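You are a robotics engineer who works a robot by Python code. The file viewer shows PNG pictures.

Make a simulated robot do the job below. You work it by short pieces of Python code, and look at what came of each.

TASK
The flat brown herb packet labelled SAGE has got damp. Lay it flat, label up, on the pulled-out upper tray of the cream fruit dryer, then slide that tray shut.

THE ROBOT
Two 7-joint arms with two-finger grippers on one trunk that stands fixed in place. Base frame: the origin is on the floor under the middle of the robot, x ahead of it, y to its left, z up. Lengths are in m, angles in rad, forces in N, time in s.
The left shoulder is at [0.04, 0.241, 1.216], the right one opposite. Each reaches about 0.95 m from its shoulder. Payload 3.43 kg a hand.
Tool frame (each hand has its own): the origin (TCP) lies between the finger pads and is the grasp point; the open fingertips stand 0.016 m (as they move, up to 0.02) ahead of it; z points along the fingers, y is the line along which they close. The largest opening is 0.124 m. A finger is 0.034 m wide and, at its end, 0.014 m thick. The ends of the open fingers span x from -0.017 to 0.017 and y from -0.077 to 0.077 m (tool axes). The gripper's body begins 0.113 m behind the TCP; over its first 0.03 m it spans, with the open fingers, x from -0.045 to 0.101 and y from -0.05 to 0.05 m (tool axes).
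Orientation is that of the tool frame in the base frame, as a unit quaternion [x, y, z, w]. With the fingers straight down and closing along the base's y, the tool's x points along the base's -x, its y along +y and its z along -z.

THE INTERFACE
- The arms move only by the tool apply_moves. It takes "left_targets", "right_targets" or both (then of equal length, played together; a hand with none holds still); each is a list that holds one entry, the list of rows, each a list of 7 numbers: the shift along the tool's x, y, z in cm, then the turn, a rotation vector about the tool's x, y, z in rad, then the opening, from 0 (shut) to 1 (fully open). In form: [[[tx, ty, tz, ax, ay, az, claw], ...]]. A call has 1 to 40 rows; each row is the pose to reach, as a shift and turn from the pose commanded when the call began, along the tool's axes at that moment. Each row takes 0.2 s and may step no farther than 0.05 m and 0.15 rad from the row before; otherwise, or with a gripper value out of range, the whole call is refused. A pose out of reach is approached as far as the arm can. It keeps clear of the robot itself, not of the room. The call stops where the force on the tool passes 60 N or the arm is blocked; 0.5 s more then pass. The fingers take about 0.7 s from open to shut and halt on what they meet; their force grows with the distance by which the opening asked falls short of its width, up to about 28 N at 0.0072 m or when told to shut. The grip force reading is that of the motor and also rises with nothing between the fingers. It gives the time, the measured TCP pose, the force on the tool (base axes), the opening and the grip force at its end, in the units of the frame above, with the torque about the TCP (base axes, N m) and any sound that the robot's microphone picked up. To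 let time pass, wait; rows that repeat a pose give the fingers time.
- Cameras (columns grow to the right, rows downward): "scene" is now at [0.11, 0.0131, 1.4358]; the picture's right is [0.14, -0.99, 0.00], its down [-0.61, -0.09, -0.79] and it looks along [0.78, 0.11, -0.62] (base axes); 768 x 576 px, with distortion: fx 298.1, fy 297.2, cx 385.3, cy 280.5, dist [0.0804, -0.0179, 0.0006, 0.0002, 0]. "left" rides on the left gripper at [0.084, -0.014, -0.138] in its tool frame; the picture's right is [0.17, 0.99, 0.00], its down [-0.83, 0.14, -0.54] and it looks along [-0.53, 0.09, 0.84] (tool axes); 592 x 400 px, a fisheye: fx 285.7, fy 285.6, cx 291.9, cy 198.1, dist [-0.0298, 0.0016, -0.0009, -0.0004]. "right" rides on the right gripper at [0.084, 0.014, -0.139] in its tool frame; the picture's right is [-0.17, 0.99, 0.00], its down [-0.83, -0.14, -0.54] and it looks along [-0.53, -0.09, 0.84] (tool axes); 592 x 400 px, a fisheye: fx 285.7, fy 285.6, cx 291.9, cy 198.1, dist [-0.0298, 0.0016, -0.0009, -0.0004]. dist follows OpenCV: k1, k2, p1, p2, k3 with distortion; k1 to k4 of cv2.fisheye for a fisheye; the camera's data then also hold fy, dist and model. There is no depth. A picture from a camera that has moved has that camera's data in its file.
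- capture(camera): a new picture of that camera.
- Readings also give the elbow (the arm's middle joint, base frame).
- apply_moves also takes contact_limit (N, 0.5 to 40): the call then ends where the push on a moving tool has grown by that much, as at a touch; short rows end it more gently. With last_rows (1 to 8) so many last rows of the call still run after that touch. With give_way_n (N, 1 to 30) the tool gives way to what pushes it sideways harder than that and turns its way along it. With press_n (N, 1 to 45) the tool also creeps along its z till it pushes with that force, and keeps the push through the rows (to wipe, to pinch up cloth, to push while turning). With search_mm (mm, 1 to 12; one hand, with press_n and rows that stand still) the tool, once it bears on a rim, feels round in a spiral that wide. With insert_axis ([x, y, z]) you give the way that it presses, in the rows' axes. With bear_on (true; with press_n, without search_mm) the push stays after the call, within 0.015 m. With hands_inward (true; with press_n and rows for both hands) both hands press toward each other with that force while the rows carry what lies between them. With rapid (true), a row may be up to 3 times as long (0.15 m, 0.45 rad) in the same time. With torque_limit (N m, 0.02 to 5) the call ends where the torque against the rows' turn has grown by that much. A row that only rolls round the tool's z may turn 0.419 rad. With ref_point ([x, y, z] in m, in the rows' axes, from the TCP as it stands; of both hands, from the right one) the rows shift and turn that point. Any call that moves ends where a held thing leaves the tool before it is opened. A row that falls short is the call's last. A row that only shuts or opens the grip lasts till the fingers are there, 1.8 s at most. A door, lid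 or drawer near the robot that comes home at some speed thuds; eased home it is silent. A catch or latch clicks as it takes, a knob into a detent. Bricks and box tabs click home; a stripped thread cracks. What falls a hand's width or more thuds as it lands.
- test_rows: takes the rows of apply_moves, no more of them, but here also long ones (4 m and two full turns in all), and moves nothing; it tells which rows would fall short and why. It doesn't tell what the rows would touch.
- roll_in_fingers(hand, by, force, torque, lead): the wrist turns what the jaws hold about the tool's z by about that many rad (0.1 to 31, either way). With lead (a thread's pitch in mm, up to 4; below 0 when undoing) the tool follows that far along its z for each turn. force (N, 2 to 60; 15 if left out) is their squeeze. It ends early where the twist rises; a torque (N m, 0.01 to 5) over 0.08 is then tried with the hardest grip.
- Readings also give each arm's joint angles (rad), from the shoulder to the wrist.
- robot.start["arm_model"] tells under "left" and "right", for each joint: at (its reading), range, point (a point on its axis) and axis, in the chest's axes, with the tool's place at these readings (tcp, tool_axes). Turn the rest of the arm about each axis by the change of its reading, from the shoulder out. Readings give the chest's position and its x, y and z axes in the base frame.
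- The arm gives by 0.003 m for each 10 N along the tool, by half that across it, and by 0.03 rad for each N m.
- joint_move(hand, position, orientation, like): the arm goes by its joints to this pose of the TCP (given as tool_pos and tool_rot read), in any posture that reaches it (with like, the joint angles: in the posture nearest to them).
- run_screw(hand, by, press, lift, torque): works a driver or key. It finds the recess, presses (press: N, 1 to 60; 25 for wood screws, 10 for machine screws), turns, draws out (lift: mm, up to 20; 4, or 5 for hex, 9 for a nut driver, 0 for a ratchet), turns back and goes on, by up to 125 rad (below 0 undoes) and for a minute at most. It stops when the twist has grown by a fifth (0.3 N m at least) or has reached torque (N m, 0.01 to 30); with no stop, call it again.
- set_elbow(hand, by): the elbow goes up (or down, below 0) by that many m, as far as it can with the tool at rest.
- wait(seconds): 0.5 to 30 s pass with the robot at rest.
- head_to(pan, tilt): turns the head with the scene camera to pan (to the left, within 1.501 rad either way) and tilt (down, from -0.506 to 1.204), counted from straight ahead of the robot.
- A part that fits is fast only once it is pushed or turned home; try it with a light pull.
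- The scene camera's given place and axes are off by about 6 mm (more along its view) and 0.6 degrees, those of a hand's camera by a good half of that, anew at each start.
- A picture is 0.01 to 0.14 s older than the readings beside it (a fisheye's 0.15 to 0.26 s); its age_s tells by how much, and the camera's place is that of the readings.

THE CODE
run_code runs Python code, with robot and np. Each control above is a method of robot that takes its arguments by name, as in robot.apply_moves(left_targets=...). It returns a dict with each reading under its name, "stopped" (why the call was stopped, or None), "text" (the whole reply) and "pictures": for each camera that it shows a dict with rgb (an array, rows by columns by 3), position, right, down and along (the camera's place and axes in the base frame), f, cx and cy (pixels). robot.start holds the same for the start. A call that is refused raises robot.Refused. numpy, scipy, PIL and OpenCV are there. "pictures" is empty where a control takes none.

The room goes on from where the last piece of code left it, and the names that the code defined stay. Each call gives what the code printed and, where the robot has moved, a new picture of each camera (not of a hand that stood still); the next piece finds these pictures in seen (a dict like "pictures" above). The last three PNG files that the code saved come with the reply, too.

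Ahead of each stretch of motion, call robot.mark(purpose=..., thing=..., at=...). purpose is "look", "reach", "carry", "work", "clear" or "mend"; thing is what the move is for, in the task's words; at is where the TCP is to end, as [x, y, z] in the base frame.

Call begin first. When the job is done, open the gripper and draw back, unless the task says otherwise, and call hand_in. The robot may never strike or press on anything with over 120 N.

Request:
begin()

```text
The code runs in /workdir/runs/start0.
time: 0.0
left_tool_pos: [0.2683, 0.21, 1.2573]
left_tool_rot: [-0.105, 0.994, 0.001, 0.0]
left_force: [0.8, 0.5, 0.3]
left_wrist_torque: [-0.02, 0.0, 0.04]
left_width: 0.124
left_grip_force: 0.1
left_joint angles: [2.098, 0.892, -1.134, 2.22, -1.775, 2.574, -2.388]
left_elbow: [0.2507, 0.5075, 1.356]
right_tool_pos: [0.2682, -0.4542, 1.2641]
right_tool_rot: [0.0, 1.0, 0.0, 0.0]
right_force: [0.3, 1.0, -0.5]
right_wrist_torque: [-0.03, 0.01, -0.02]
right_width: 0.1242
right_grip_force: 0.1
right_joint angles: [2.011, -0.304, 1.061, 2.011, -0.066, 2.449, 0.255]
right_elbow: [0.3544, -0.1572, 1.3814]
chest position: [0.0009, -0.0001, 1.215]
chest axes: [[1.0, 0.0, 0.0], [0.0, 1.0, 0.0], [0.0, 0.0, 1.0]]
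head pan, tilt: [0.145, 0.663]
at 0 s; pictures: scene, right, left
```

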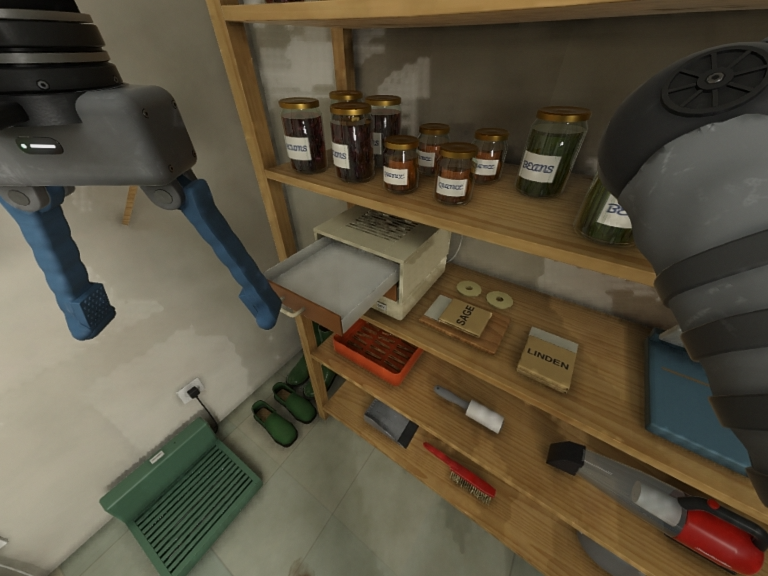

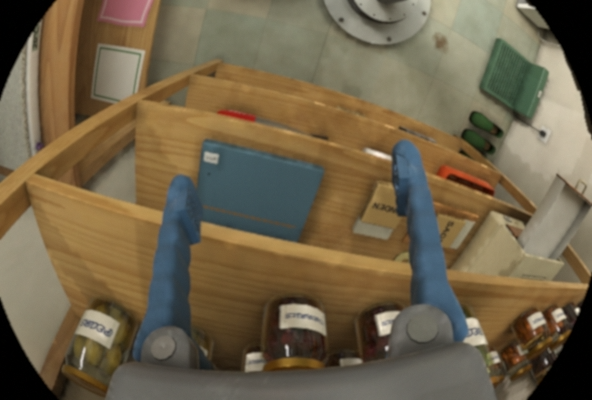

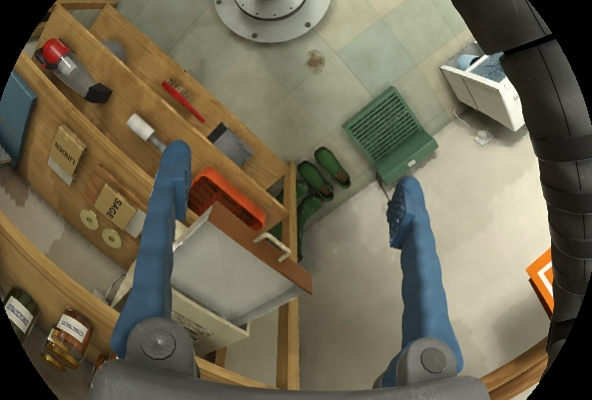

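```python
import pickle, cv2, os
from PIL import Image
s=robot.start
print(s.keys()); print(s['arm_model'])
P0=s['pictures']
for k,p in P0.items():
    print(k,{a:b for a,b in p.items() if a!='rgb'})
def crop(p,box,sc,name):
    im=Image.fromarray(p['rgb']).crop(box); im=im.resize((im.width*sc,im.height*sc),Image.BICUBIC); im.save(name)
crop(P0['scene'],(250,180,600,420),4,'a.png')
crop(P0['left'],(30,110,330,370),4,'b.png')
crop(P0['right'],(330,130,592,320),5,'c.png')
```

```text
dict_keys(['stopped', 'text', 'time', 'left_tool_pos', 'left_tool_rot', 'left_force', 'left_wrist_torque', 'left_width', 'left_grip_force', 'left_joint angles', 'left_elbow', 'right_tool_pos', 'right_tool_rot', 'right_force', 'right_wrist_torque', 'right_width', 'right_grip_force', 'right_joint angles', 'right_elbow', 'chest position', 'chest axes', 'head pan, tilt', 'pictures', 'arm_model'])
{'left': {'at': [2.09806, 0.89134, -1.13411, 2.22041, -1.77465, 2.57384, -2.38778], 'range': [[-1.15192, 2.96706], [-0.40143, 2.56563], [-2.56563, 2.56563], [0.03491, 2.51327], [-2.86234, 2.86234], [-2.86234, 2.86234], [-3.00197, 3.00197]], 'point': [[0.04, 0.1683, 0.0], [0.04, 0.2412, 0.0], [0.0997, 0.3267, 0.0347], [0.2513, 0.5084, 0.1383], [0.2709, 0.4186, 0.2005], [0.268, 0.2095, 0.287], [0.268, 0.2095, 0.232]], 'axis': [[0.0, -1.0, 0.0], [-0.5032, 0.0, 0.8642], [-0.5431, -0.7779, -0.3162], [0.7403, -0.2658, -0.6176], [0.0129, 0.924, -0.3822], [0.4467, 0.7419, 0.5], [0.0, 0.0002, 1.0]], 'slides': [False, False, False, False, False, False, False], 'tcp': [0.268, 0.2095, 0.042], 'tool_axes': [[-0.9776, -0.2103, 0.0001], [-0.2103, 0.9777, -0.0002], [0.0, -0.0002, -1.0]]}, 'right': {'at': [2.01062, -0.30281, 1.06099, 2.00975, -0.06597, 2.4487, 0.25517], 'range': [[-1.15192, 2.96706], [-0.40143, 2.56563],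 [-2.56563, 2.56563], [0.03491, 2.51327], [-2.86234, 2.86234], [-2.86234, 2.86234], [-3.00197, 3.00197]], 'point': [[0.04, -0.1684, 0.0], [0.04, -0.2413, 0.0], [0.1349, -0.2085, 0.0447], [0.3572, -0.158, 0.1661], [0.3456, -0.2545, 0.2198], [0.2682, -0.4537, 0.2939], [0.2682, -0.4538, 0.2388]], 'axis': [[0.0, -1.0, 0.0], [0.4258, 0.0, -0.9048], [0.8636, 0.2982, 0.4064], [0.5034, -0.4658, -0.7278], [-0.342, -0.8809, 0.3273], [0.2186, -0.8383, -0.4995], [0.0003, -0.0007, -1.0]], 'slides': [False, False, False, False, False, False, False], 'tcp': [0.2683, -0.4539, 0.0488], 'tool_axes': [[-1.0, 0.0001, -0.0003], [0.0001, 1.0, -0.0007], [0.0003, -0.0007, -1.0]]}}
scene {'position': array([0.11  , 0.0131, 1.4358]), 'right': array([ 0.1437, -0.9896,  0.    ]), 'down': array([-0.6093, -0.0884, -0.788 ]), 'along': array([ 0.7798,  0.1132, -0.6157]), 'f': 298.1, 'cx': 385.3, 'cy': 280.5, 'fy': 297.2, 'dist': array([ 0.0804, -0.0179,  0.0006,  0.0002,  0.    ]), 'model': 'radial', 'age_s': 0.036}
right {'position': array([ 0.1843, -0.4411,  1.4032]), 'right': array([ 0.1653,  0.9863, -0.001 ]), 'down': array([ 0.8312, -0.1388,  0.5383]), 'along': array([ 0.5307, -0.0898, -0.8427]), 'f': 285.7, 'cx': 291.9, 'cy': 198.1, 'fy': 285.6, 'dist': array([-0.0298,  0.0016, -0.0009, -0.0004]), 'model': 'fisheye', 'age_s': 0.213}
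left {'position': array([0.1894, 0.1784, 1.397 ]), 'right': array([-0.3671,  0.9302,  0.    ]), 'down': array([0.7842, 0.3095, 0.5378]), 'along': array([ 0.5003,  0.1974, -0.843 ]), 'f': 285.7, 'cx': 291.9, 'cy': 198.1, 'fy': 285.6, 'dist': array([-0.0298,  0.0016, -0.0009, -0.0004]), 'model': 'fisheye', 'age_s': 0.183}
at 0 s; pictures: a.png, b.png, c.png
```

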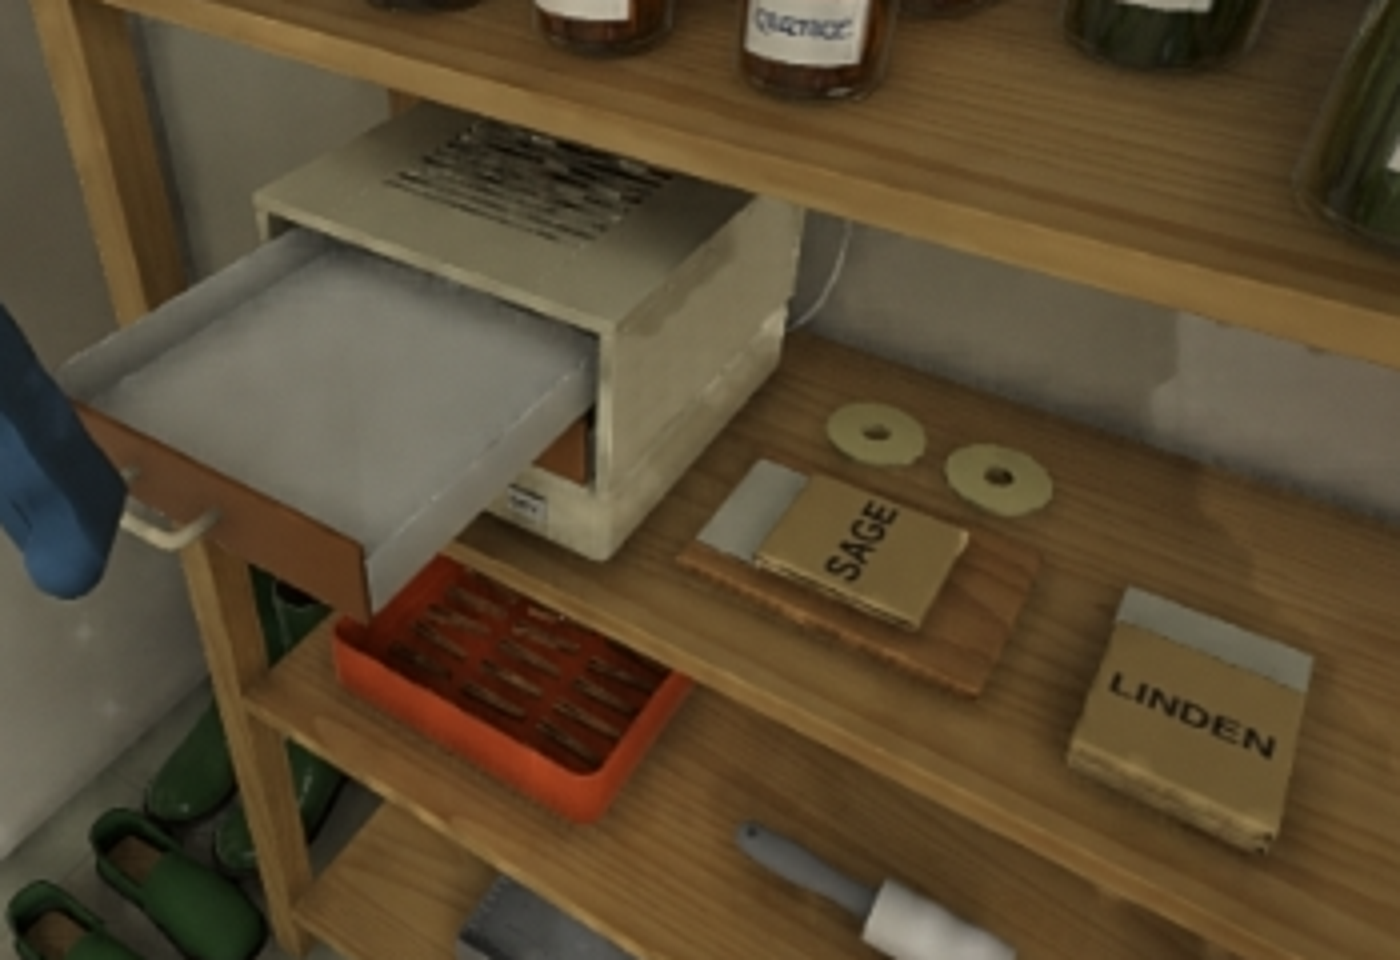

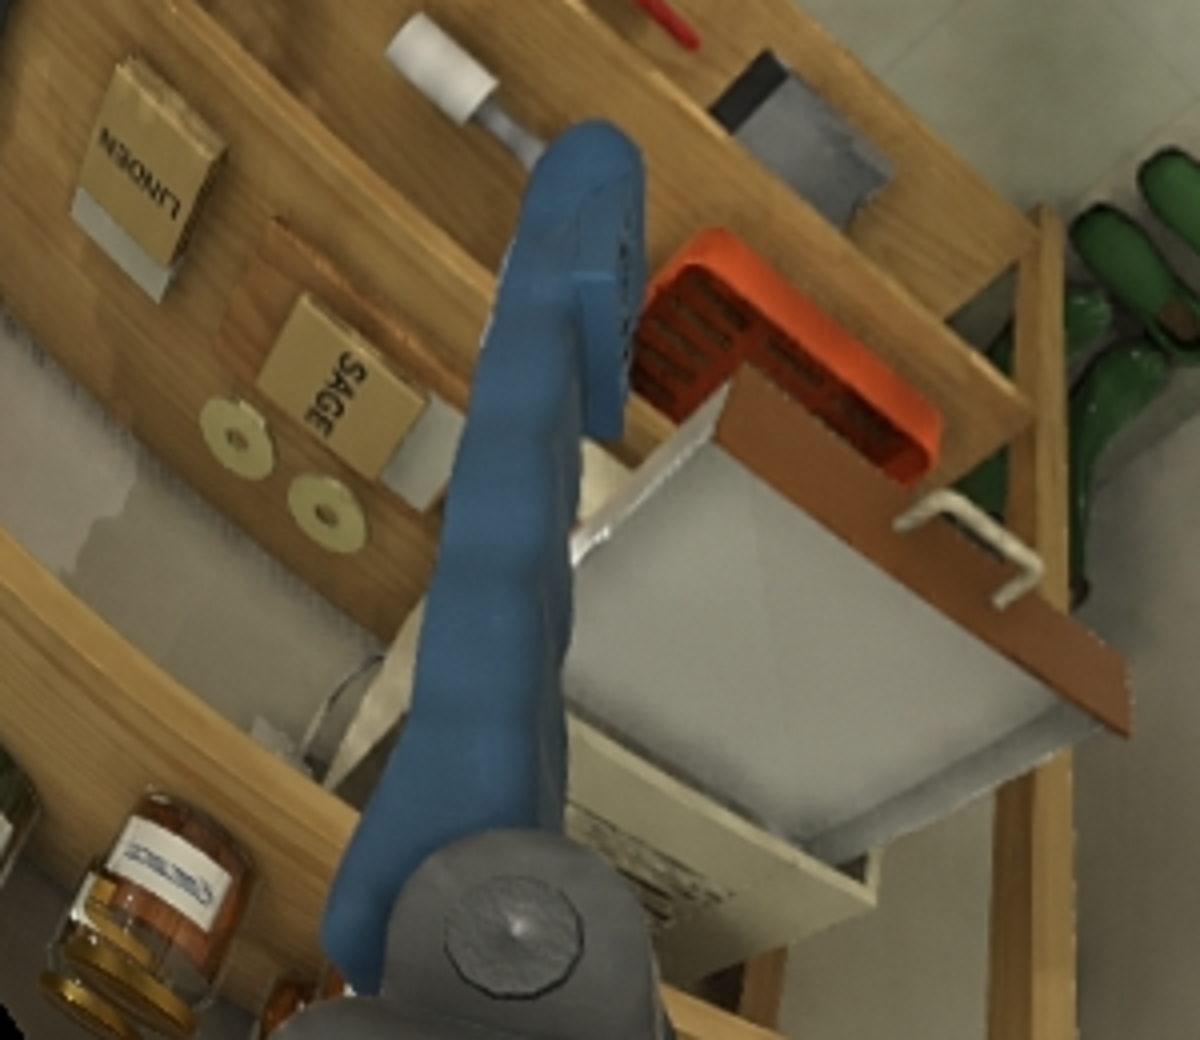

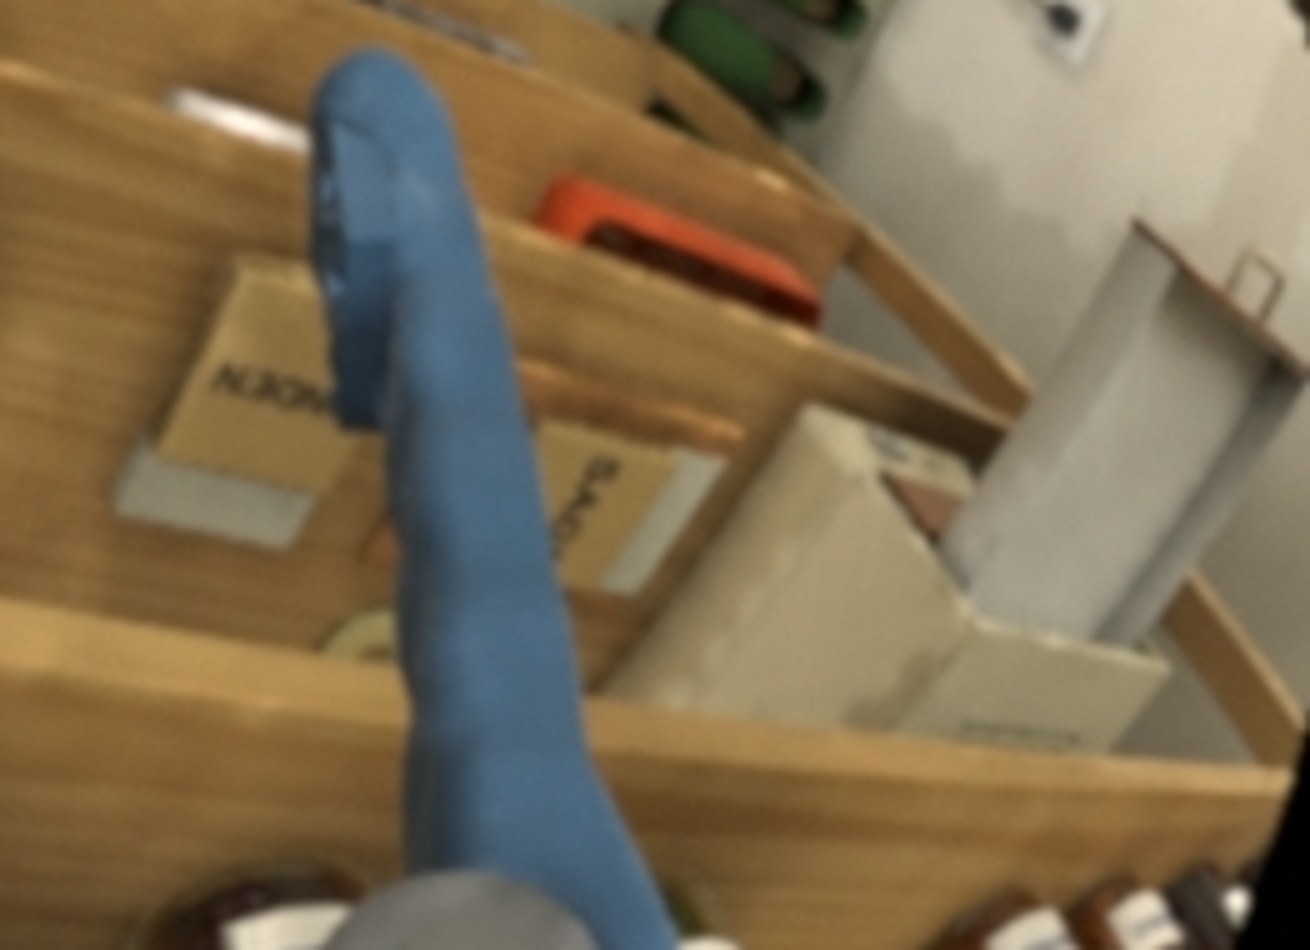

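```python
from scipy.spatial.transform import Rotation as Rot
np.set_printoptions(precision=4,suppress=True,linewidth=150)
def Kof(p): return np.array([[p['f'],0,p['cx']],[0,p['fy'],p['cy']],[0,0,1.]])
def Rof(p): return np.array([p['right'],p['down'],p['along']]).T
def ray(p,uv):
    pt=np.array([[uv]],float)
    if p['model']=='fisheye': n=cv2.fisheye.undistortPoints(pt,Kof(p),np.array(p['dist']))[0,0]
    else: n=cv2.undistortPointsIter(pt,Kof(p),np.array(p['dist']),None,None,(3,100,1e-9))[0,0]
    d=Rof(p)@np.array([n[0],n[1],1]); return np.array(p['position']),d/np.linalg.norm(d)
def proj(p,X):
    X=np.atleast_2d(X).astype(float); c=(X-p['position'])@Rof(p)
    if p['model']=='fisheye': u=cv2.fisheye.projectPoints(c[None],np.zeros(3),np.zeros(3),Kof(p),np.array(p['dist']))[0]
    else: u=cv2.projectPoints(c,np.zeros(3),np.zeros(3),Kof(p),np.array(p['dist']))[0]
    return u.reshape(-1,2)
def tri(obs):
    A=np.zeros((3,3));b=np.zeros(3);rs=[ray(p,uv) for p,uv in obs]
    for o,d in rs:
        M=np.eye(3)-np.outer(d,d);A+=M;b+=M@o
    X=np.linalg.solve(A,b)
    return X,[round(float(np.linalg.norm(np.cross(X-o,d))),4) for o,d in rs]
def onz(p,uv,z):
    o,d=ray(p,uv);return o+d*(z-o[2])/d[2]
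S=lambda x,y:(P0['scene'],(250+x/4-.5,180+y/4-.5))
L=lambda x,y:(P0['left'],(30+x/4-.5,110+y/4-.5))
R_=lambda x,y:(P0['right'],(330+x/5-.5,130+y/5-.5))
pts={
'sage back right':[S(968,532),L(257,385)],
'sage front right':[S(920,622),L(304,296)],
'sage back left':[S(812,474),L(375,480),R_(600,590)],
'sage front left':[S(755,558),L(428,402),R_(682,455)],
'flap back':[S(762,459),L(421,512),R_(635,593)],
'flap front':[S(696,538),R_(725,462)],
'ring1':[S(876,432),L(326,514)],
'ring2':[S(998,477),L(236,438)],
'linden flap R':[S(1313,657),L(70,214),R_(115,512)],
'linden flap L':[S(1127,589),L(160,302),R_(290,548)],
'board FR':[S(978,690),L(275,222)],
'tray FR top':[S(362,545),L(716,438),R_(1180,260)],
'tray FR bot':[S(368,624),L(746,364),R_(1137,220)],
'tray FL top':[L(1130,738),R_(1305,368)],
'dryer top FL':[S(255,195),L(875,905),R_(1168,665)],
'dryer top FR':[S(612,322),R_(970,615)],
'dryer bot FR':[S(607,560),R_(808,405)],
'handle R':[S(172,542),L(942,497),R_(1255,250)],
}
for k,v in pts.items(): print(k,*tri(v))
```

```text
sage back right [ 0.6988 -0.1753  0.8965] [0.001, 0.001]
sage front right [ 0.6188 -0.1381  0.8916] [0.0026, 0.0026]
sage back left [ 0.7515 -0.0835  0.8848] [0.0037, 0.0014, 0.0034]
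sage front left [ 0.6669 -0.0451  0.8815] [0.0037, 0.0022, 0.0052]
flap back [ 0.7723 -0.0502  0.8764] [0.0038, 0.002, 0.0049]
flap front [ 0.6861 -0.0057  0.8731] [0.0048, 0.0048]
ring1 [ 0.8052 -0.1279  0.8869] [0.0013, 0.0013]
ring2 [ 0.7654 -0.2051  0.8885] [0.0013, 0.0013]
linden flap R [ 0.6406 -0.3667  0.8758] [0.0053, 0.0027, 0.0034]
linden flap L [ 0.6823 -0.2757  0.8754] [0.0043, 0.0025, 0.0026]
board FR [ 0.58   -0.1672  0.883 ] [0.0026, 0.0026]
tray FR top [0.4863 0.1521 1.0367] [0.0073, 0.0033, 0.0104]
tray FR bot [0.4805 0.1525 0.995 ] [0.0031, 0.0002, 0.0031]
tray FL top [0.5986 0.3863 1.0242] [0.0114, 0.0114]
dryer top FL [0.7754 0.3007 1.0592] [0.0029, 0.0044, 0.0071]
dryer top FR [0.6647 0.0545 1.0506] [0.0083, 0.0083]
dryer bot FR [0.6591 0.0507 0.8709] [0.005, 0.005]
handle R [0.4946 0.2501 1.0223] [0.0036, 0.0009, 0.0045]
at 0 s; pictures: none, as the robot has not moved
```

```python
def cap(cam,n=3):
    ps=[robot.capture(camera=cam)['pictures'][cam] for i in range(n)]
    p=dict(ps[-1]); p['rgb']=np.mean([q['rgb'].astype(float) for q in ps],0).round().astype(np.uint8); return p
P1={c:cap(c,4) for c in ['scene','left','right']}
def crop(p,box,sc,name,pts=None,gain=1.0):
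    a=np.clip(p['rgb'].astype(float)*gain,0,255).astype(np.uint8)
    im=Image.fromarray(a).crop(box); im=im.resize((im.width*sc,im.height*sc),Image.LANCZOS)
    a=np.array(im)
    if pts is not None:
        for u in proj(p,np.array(pts)):
            cv2.circle(a,(int(round((u[0]+.5-box[0])*sc)),int(round((u[1]+.5-box[1])*sc))),3,(255,0,0),-1)
    Image.fromarray(a).save(name)
crop(P1['scene'],(400,265,530,365),10,'a.png',gain=1.3)
crop(P1['left'],(0,0,592,400),2,'b.png',gain=1.2)
crop(P1['right'],(0,0,592,400),2,'c.png',gain=1.2)
```

```text
at 0 s; pictures: a.png, b.png, c.png
```

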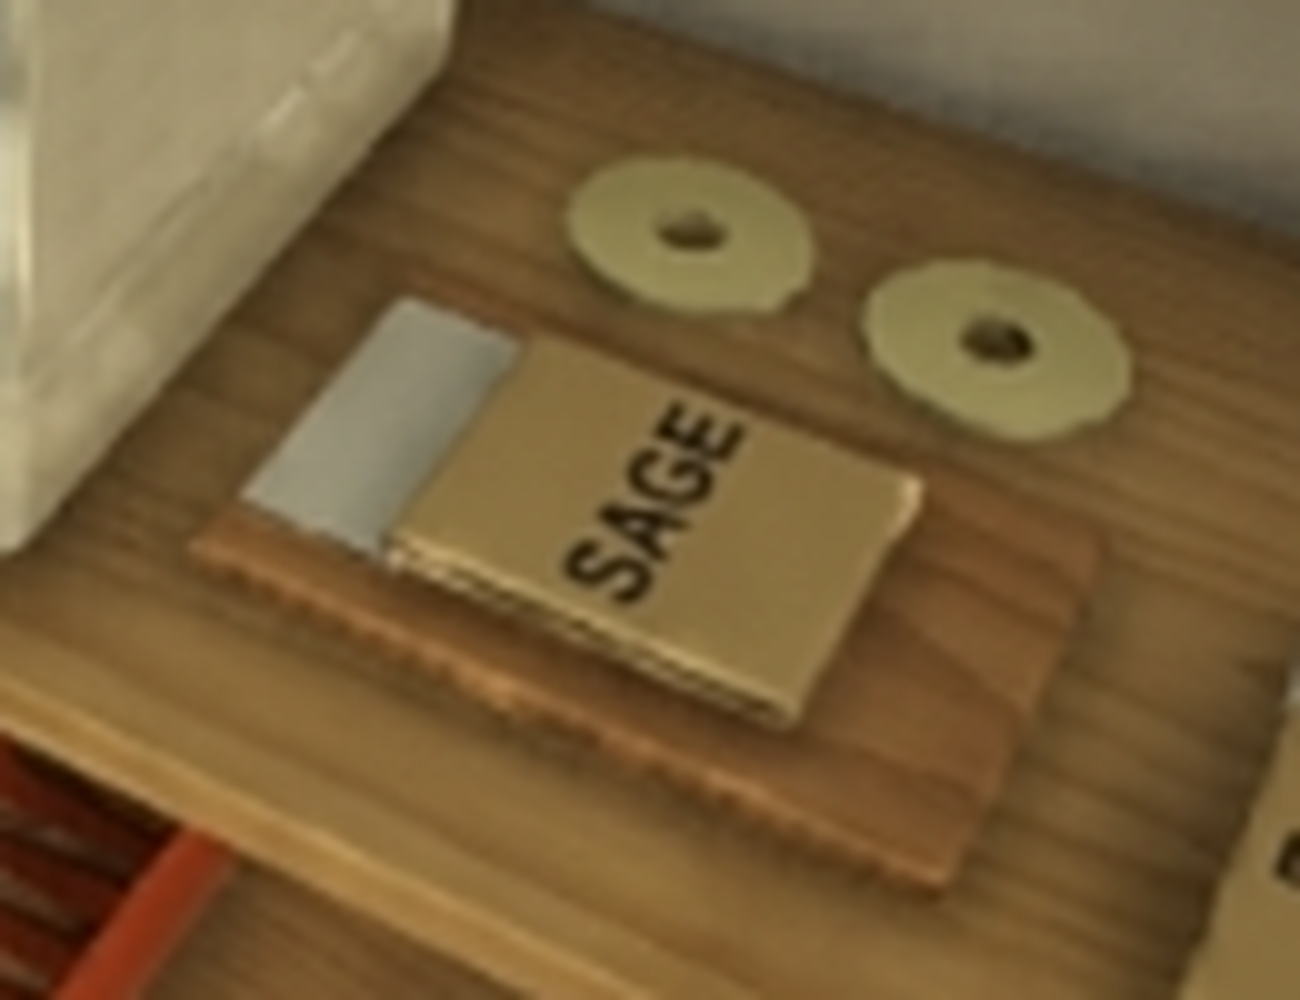

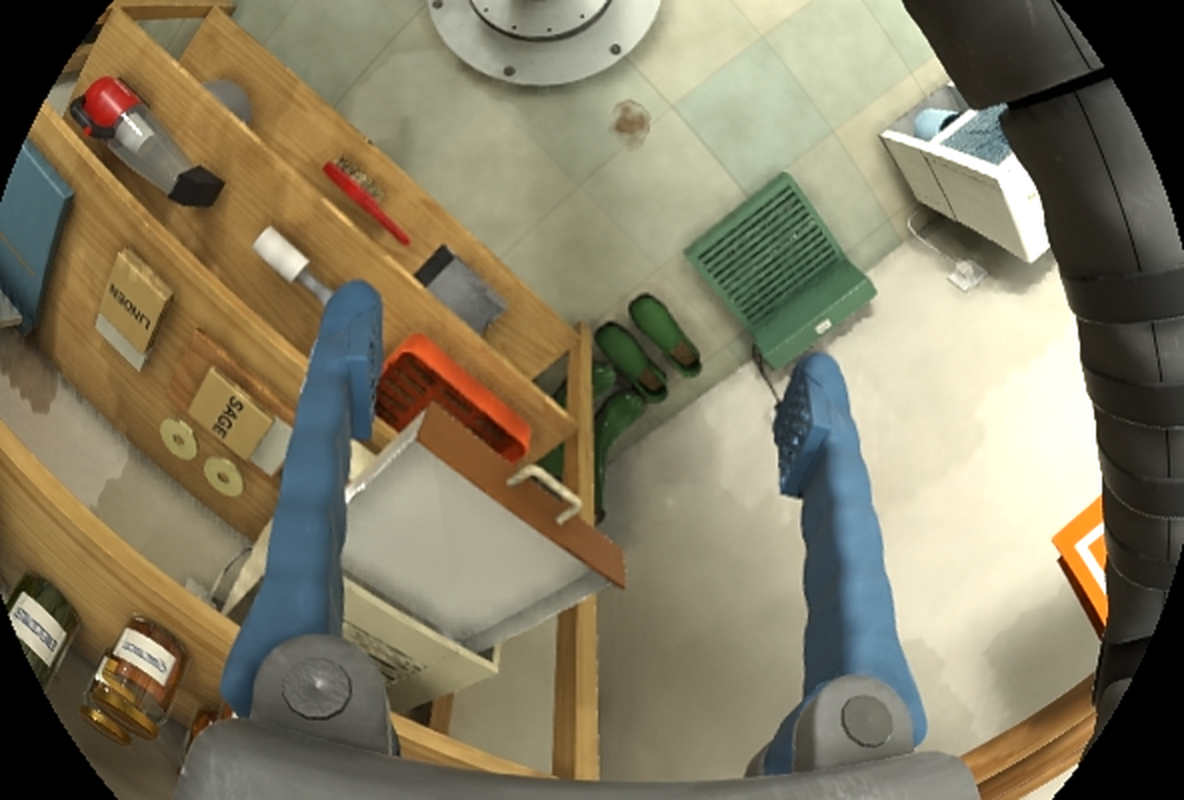

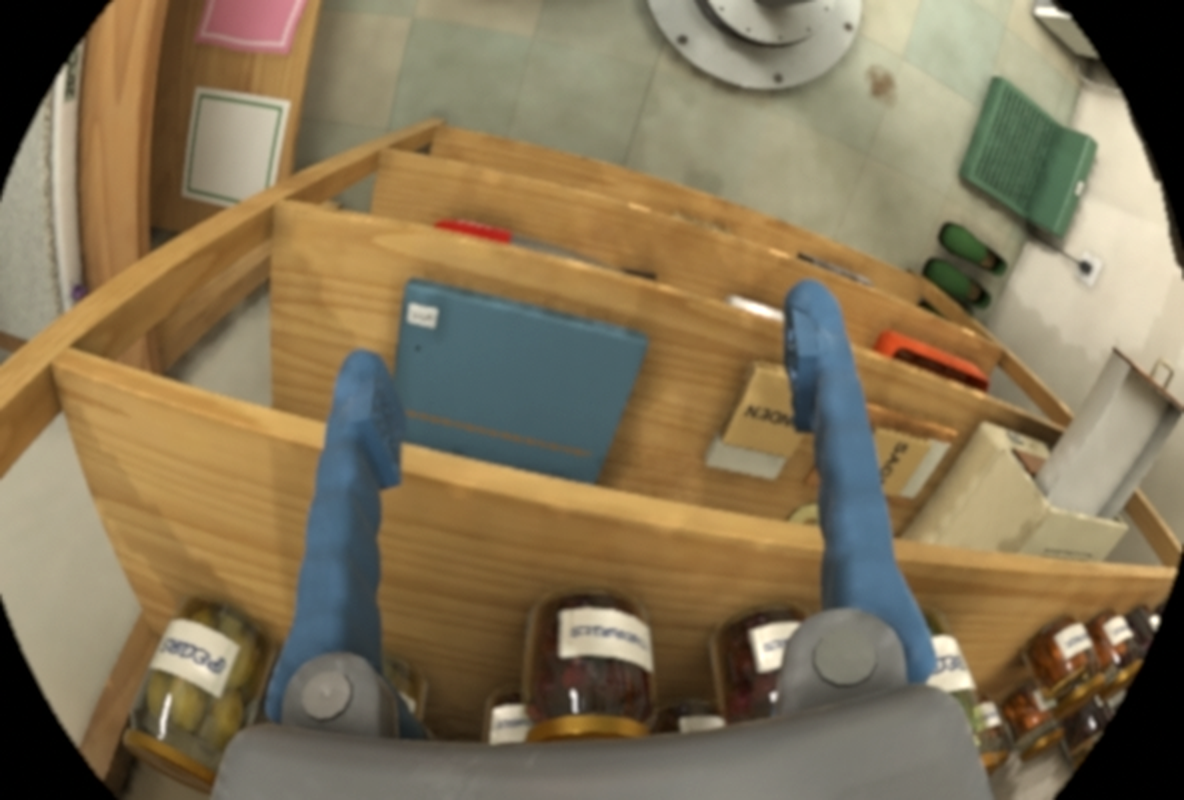

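```python
crop(P1['scene'],(230,140,470,350),6,'a.png',gain=1.4)
crop(P1['left'],(150,180,330,400),6,'b.png',gain=1.2)
crop(P1['left'],(40,115,180,260),9,'c.png',gain=1.3)
```

```text
at 0 s; pictures: a.png, b.png, c.png
```

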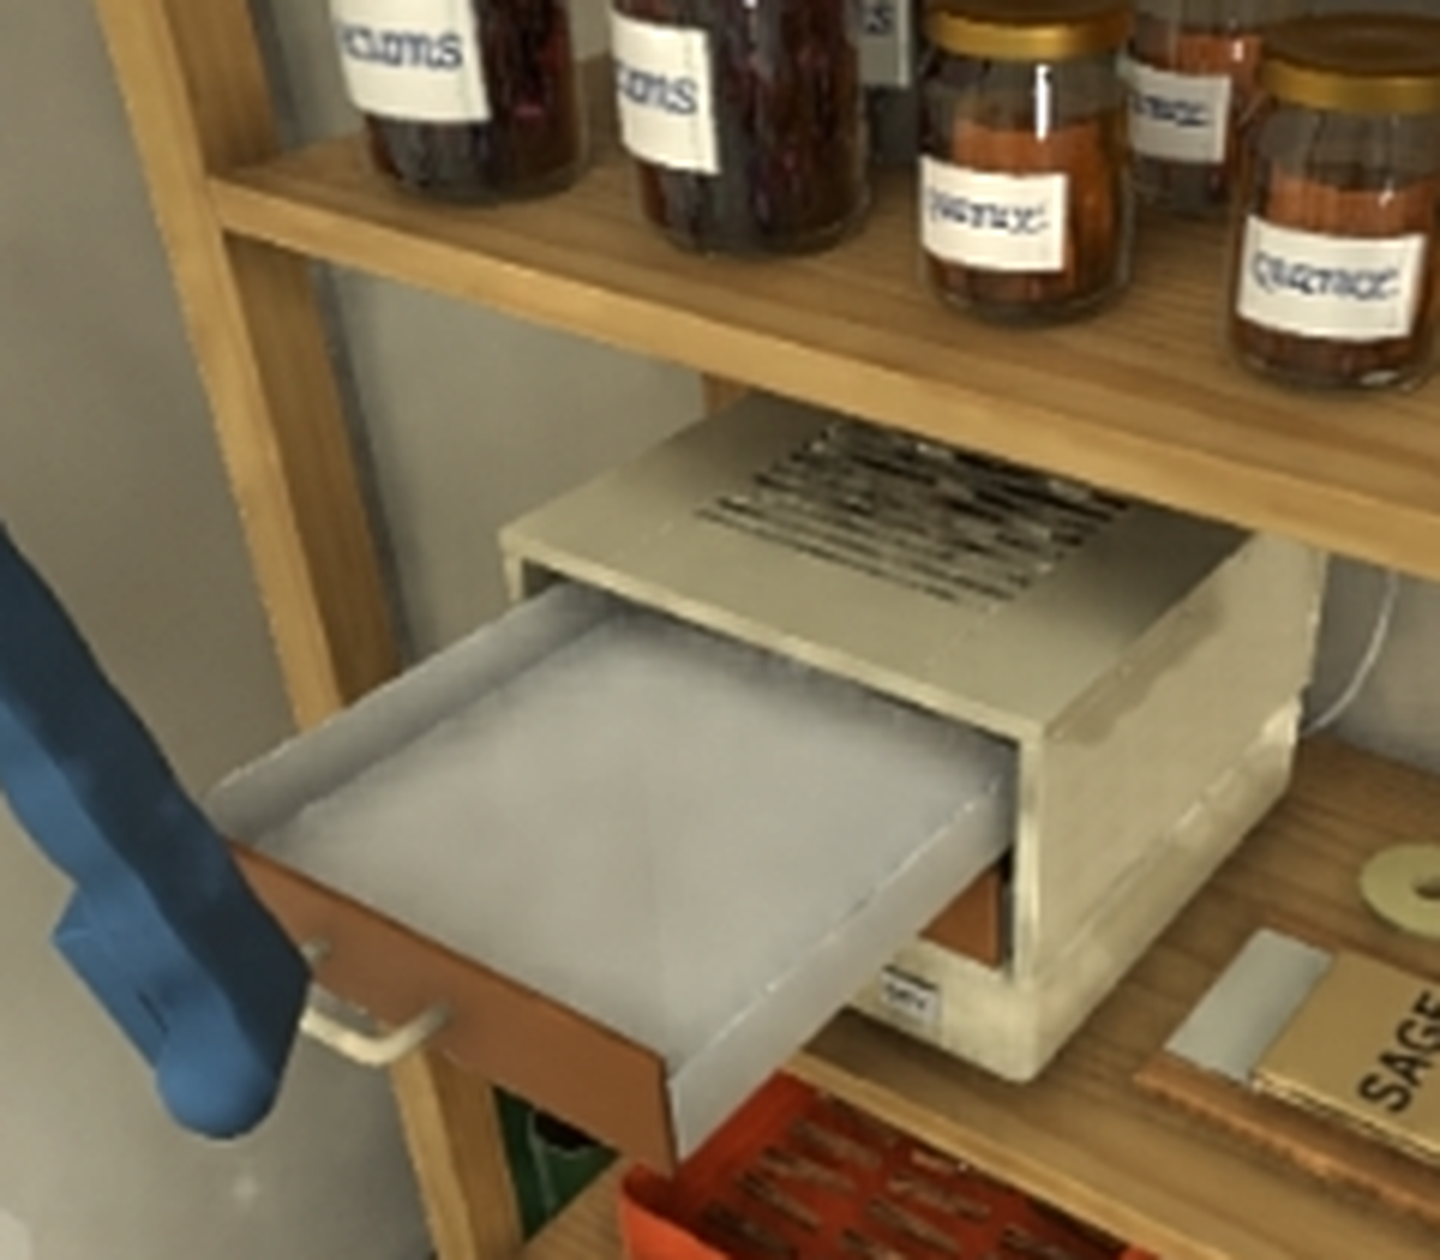

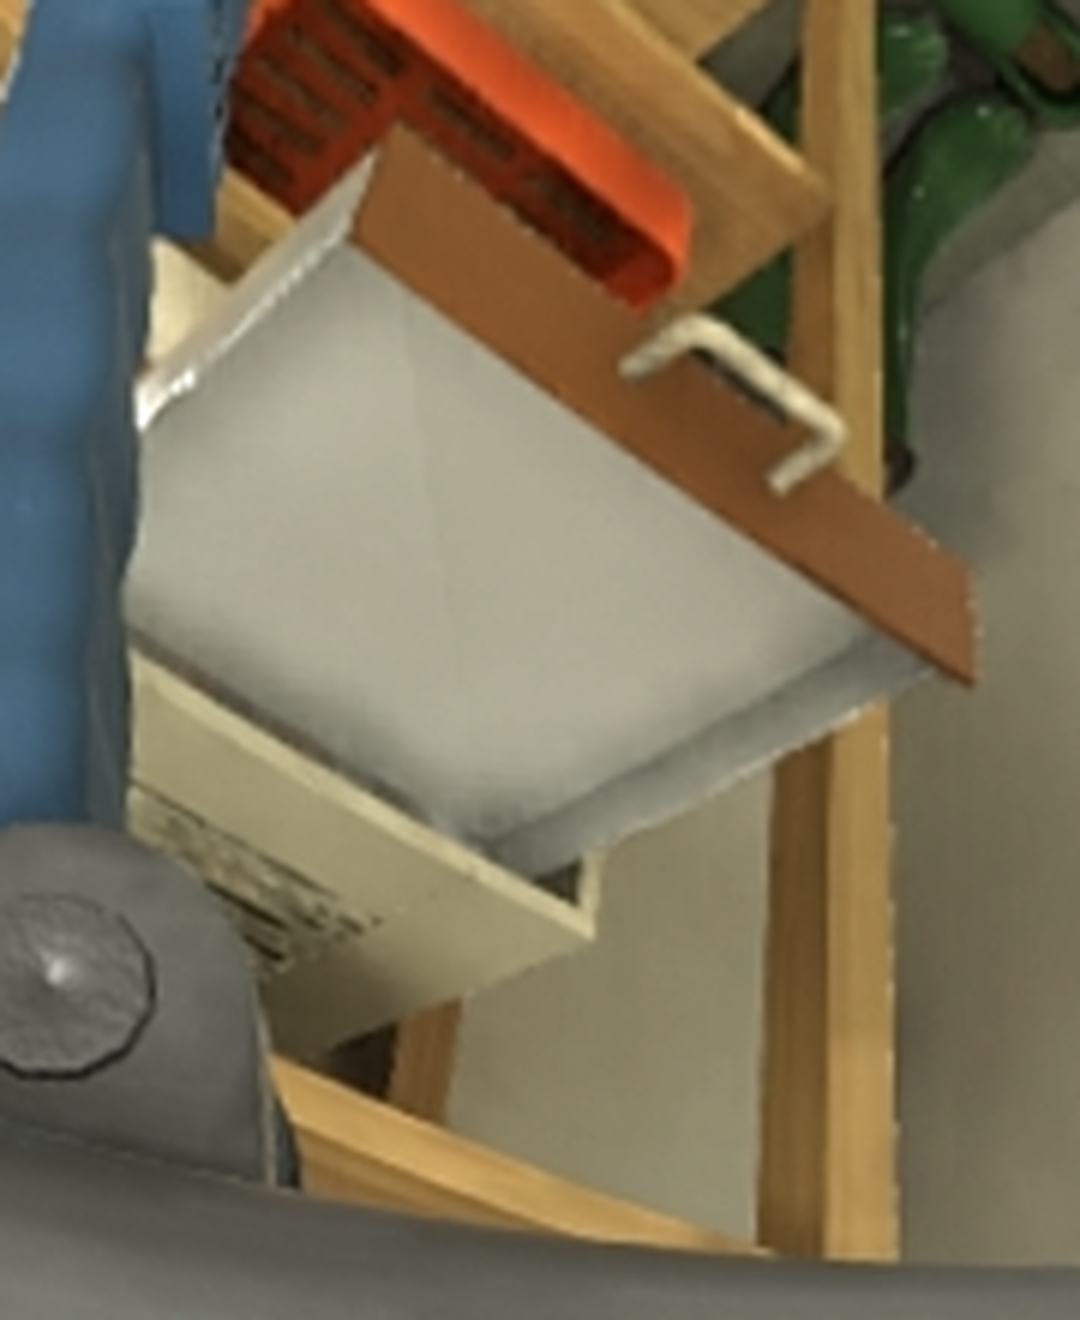

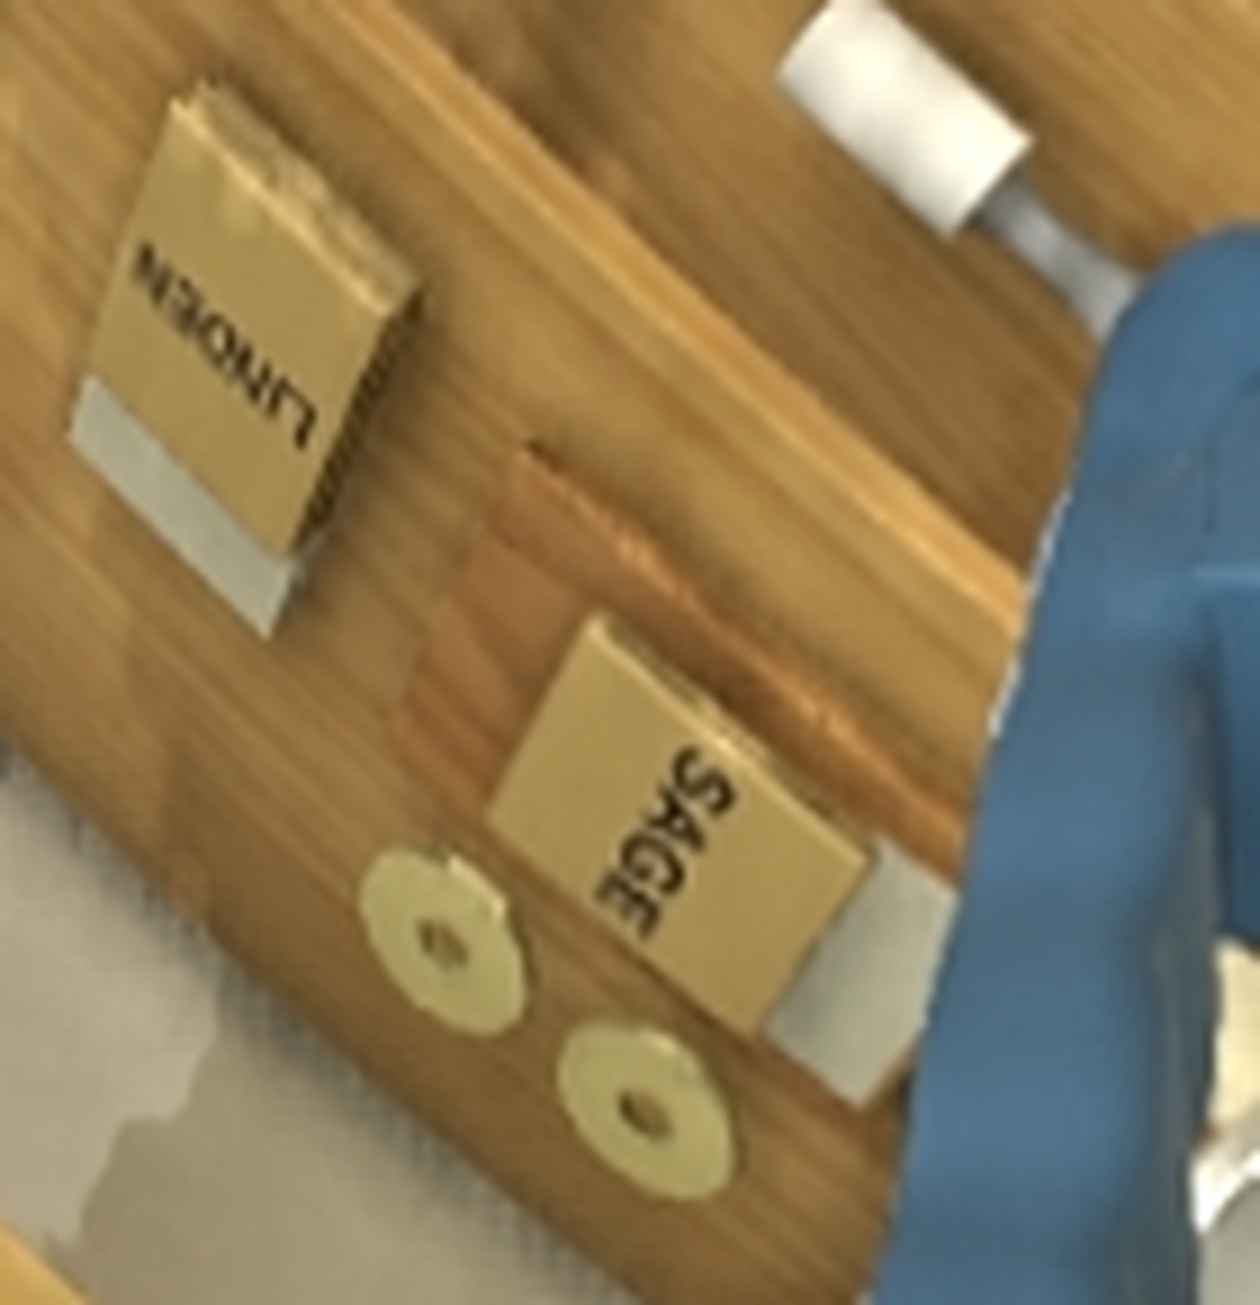

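```python
crop(P1['scene'],(80,350,520,576),3,'d.png',gain=1.4)
crop(P1['left'],(140,40,460,220),4,'e.png',gain=1.2)
crop(P1['right'],(420,25,592,310),5,'f.png',gain=1.2)
```

```text
at 0 s; pictures: d.png, e.png, f.png
```

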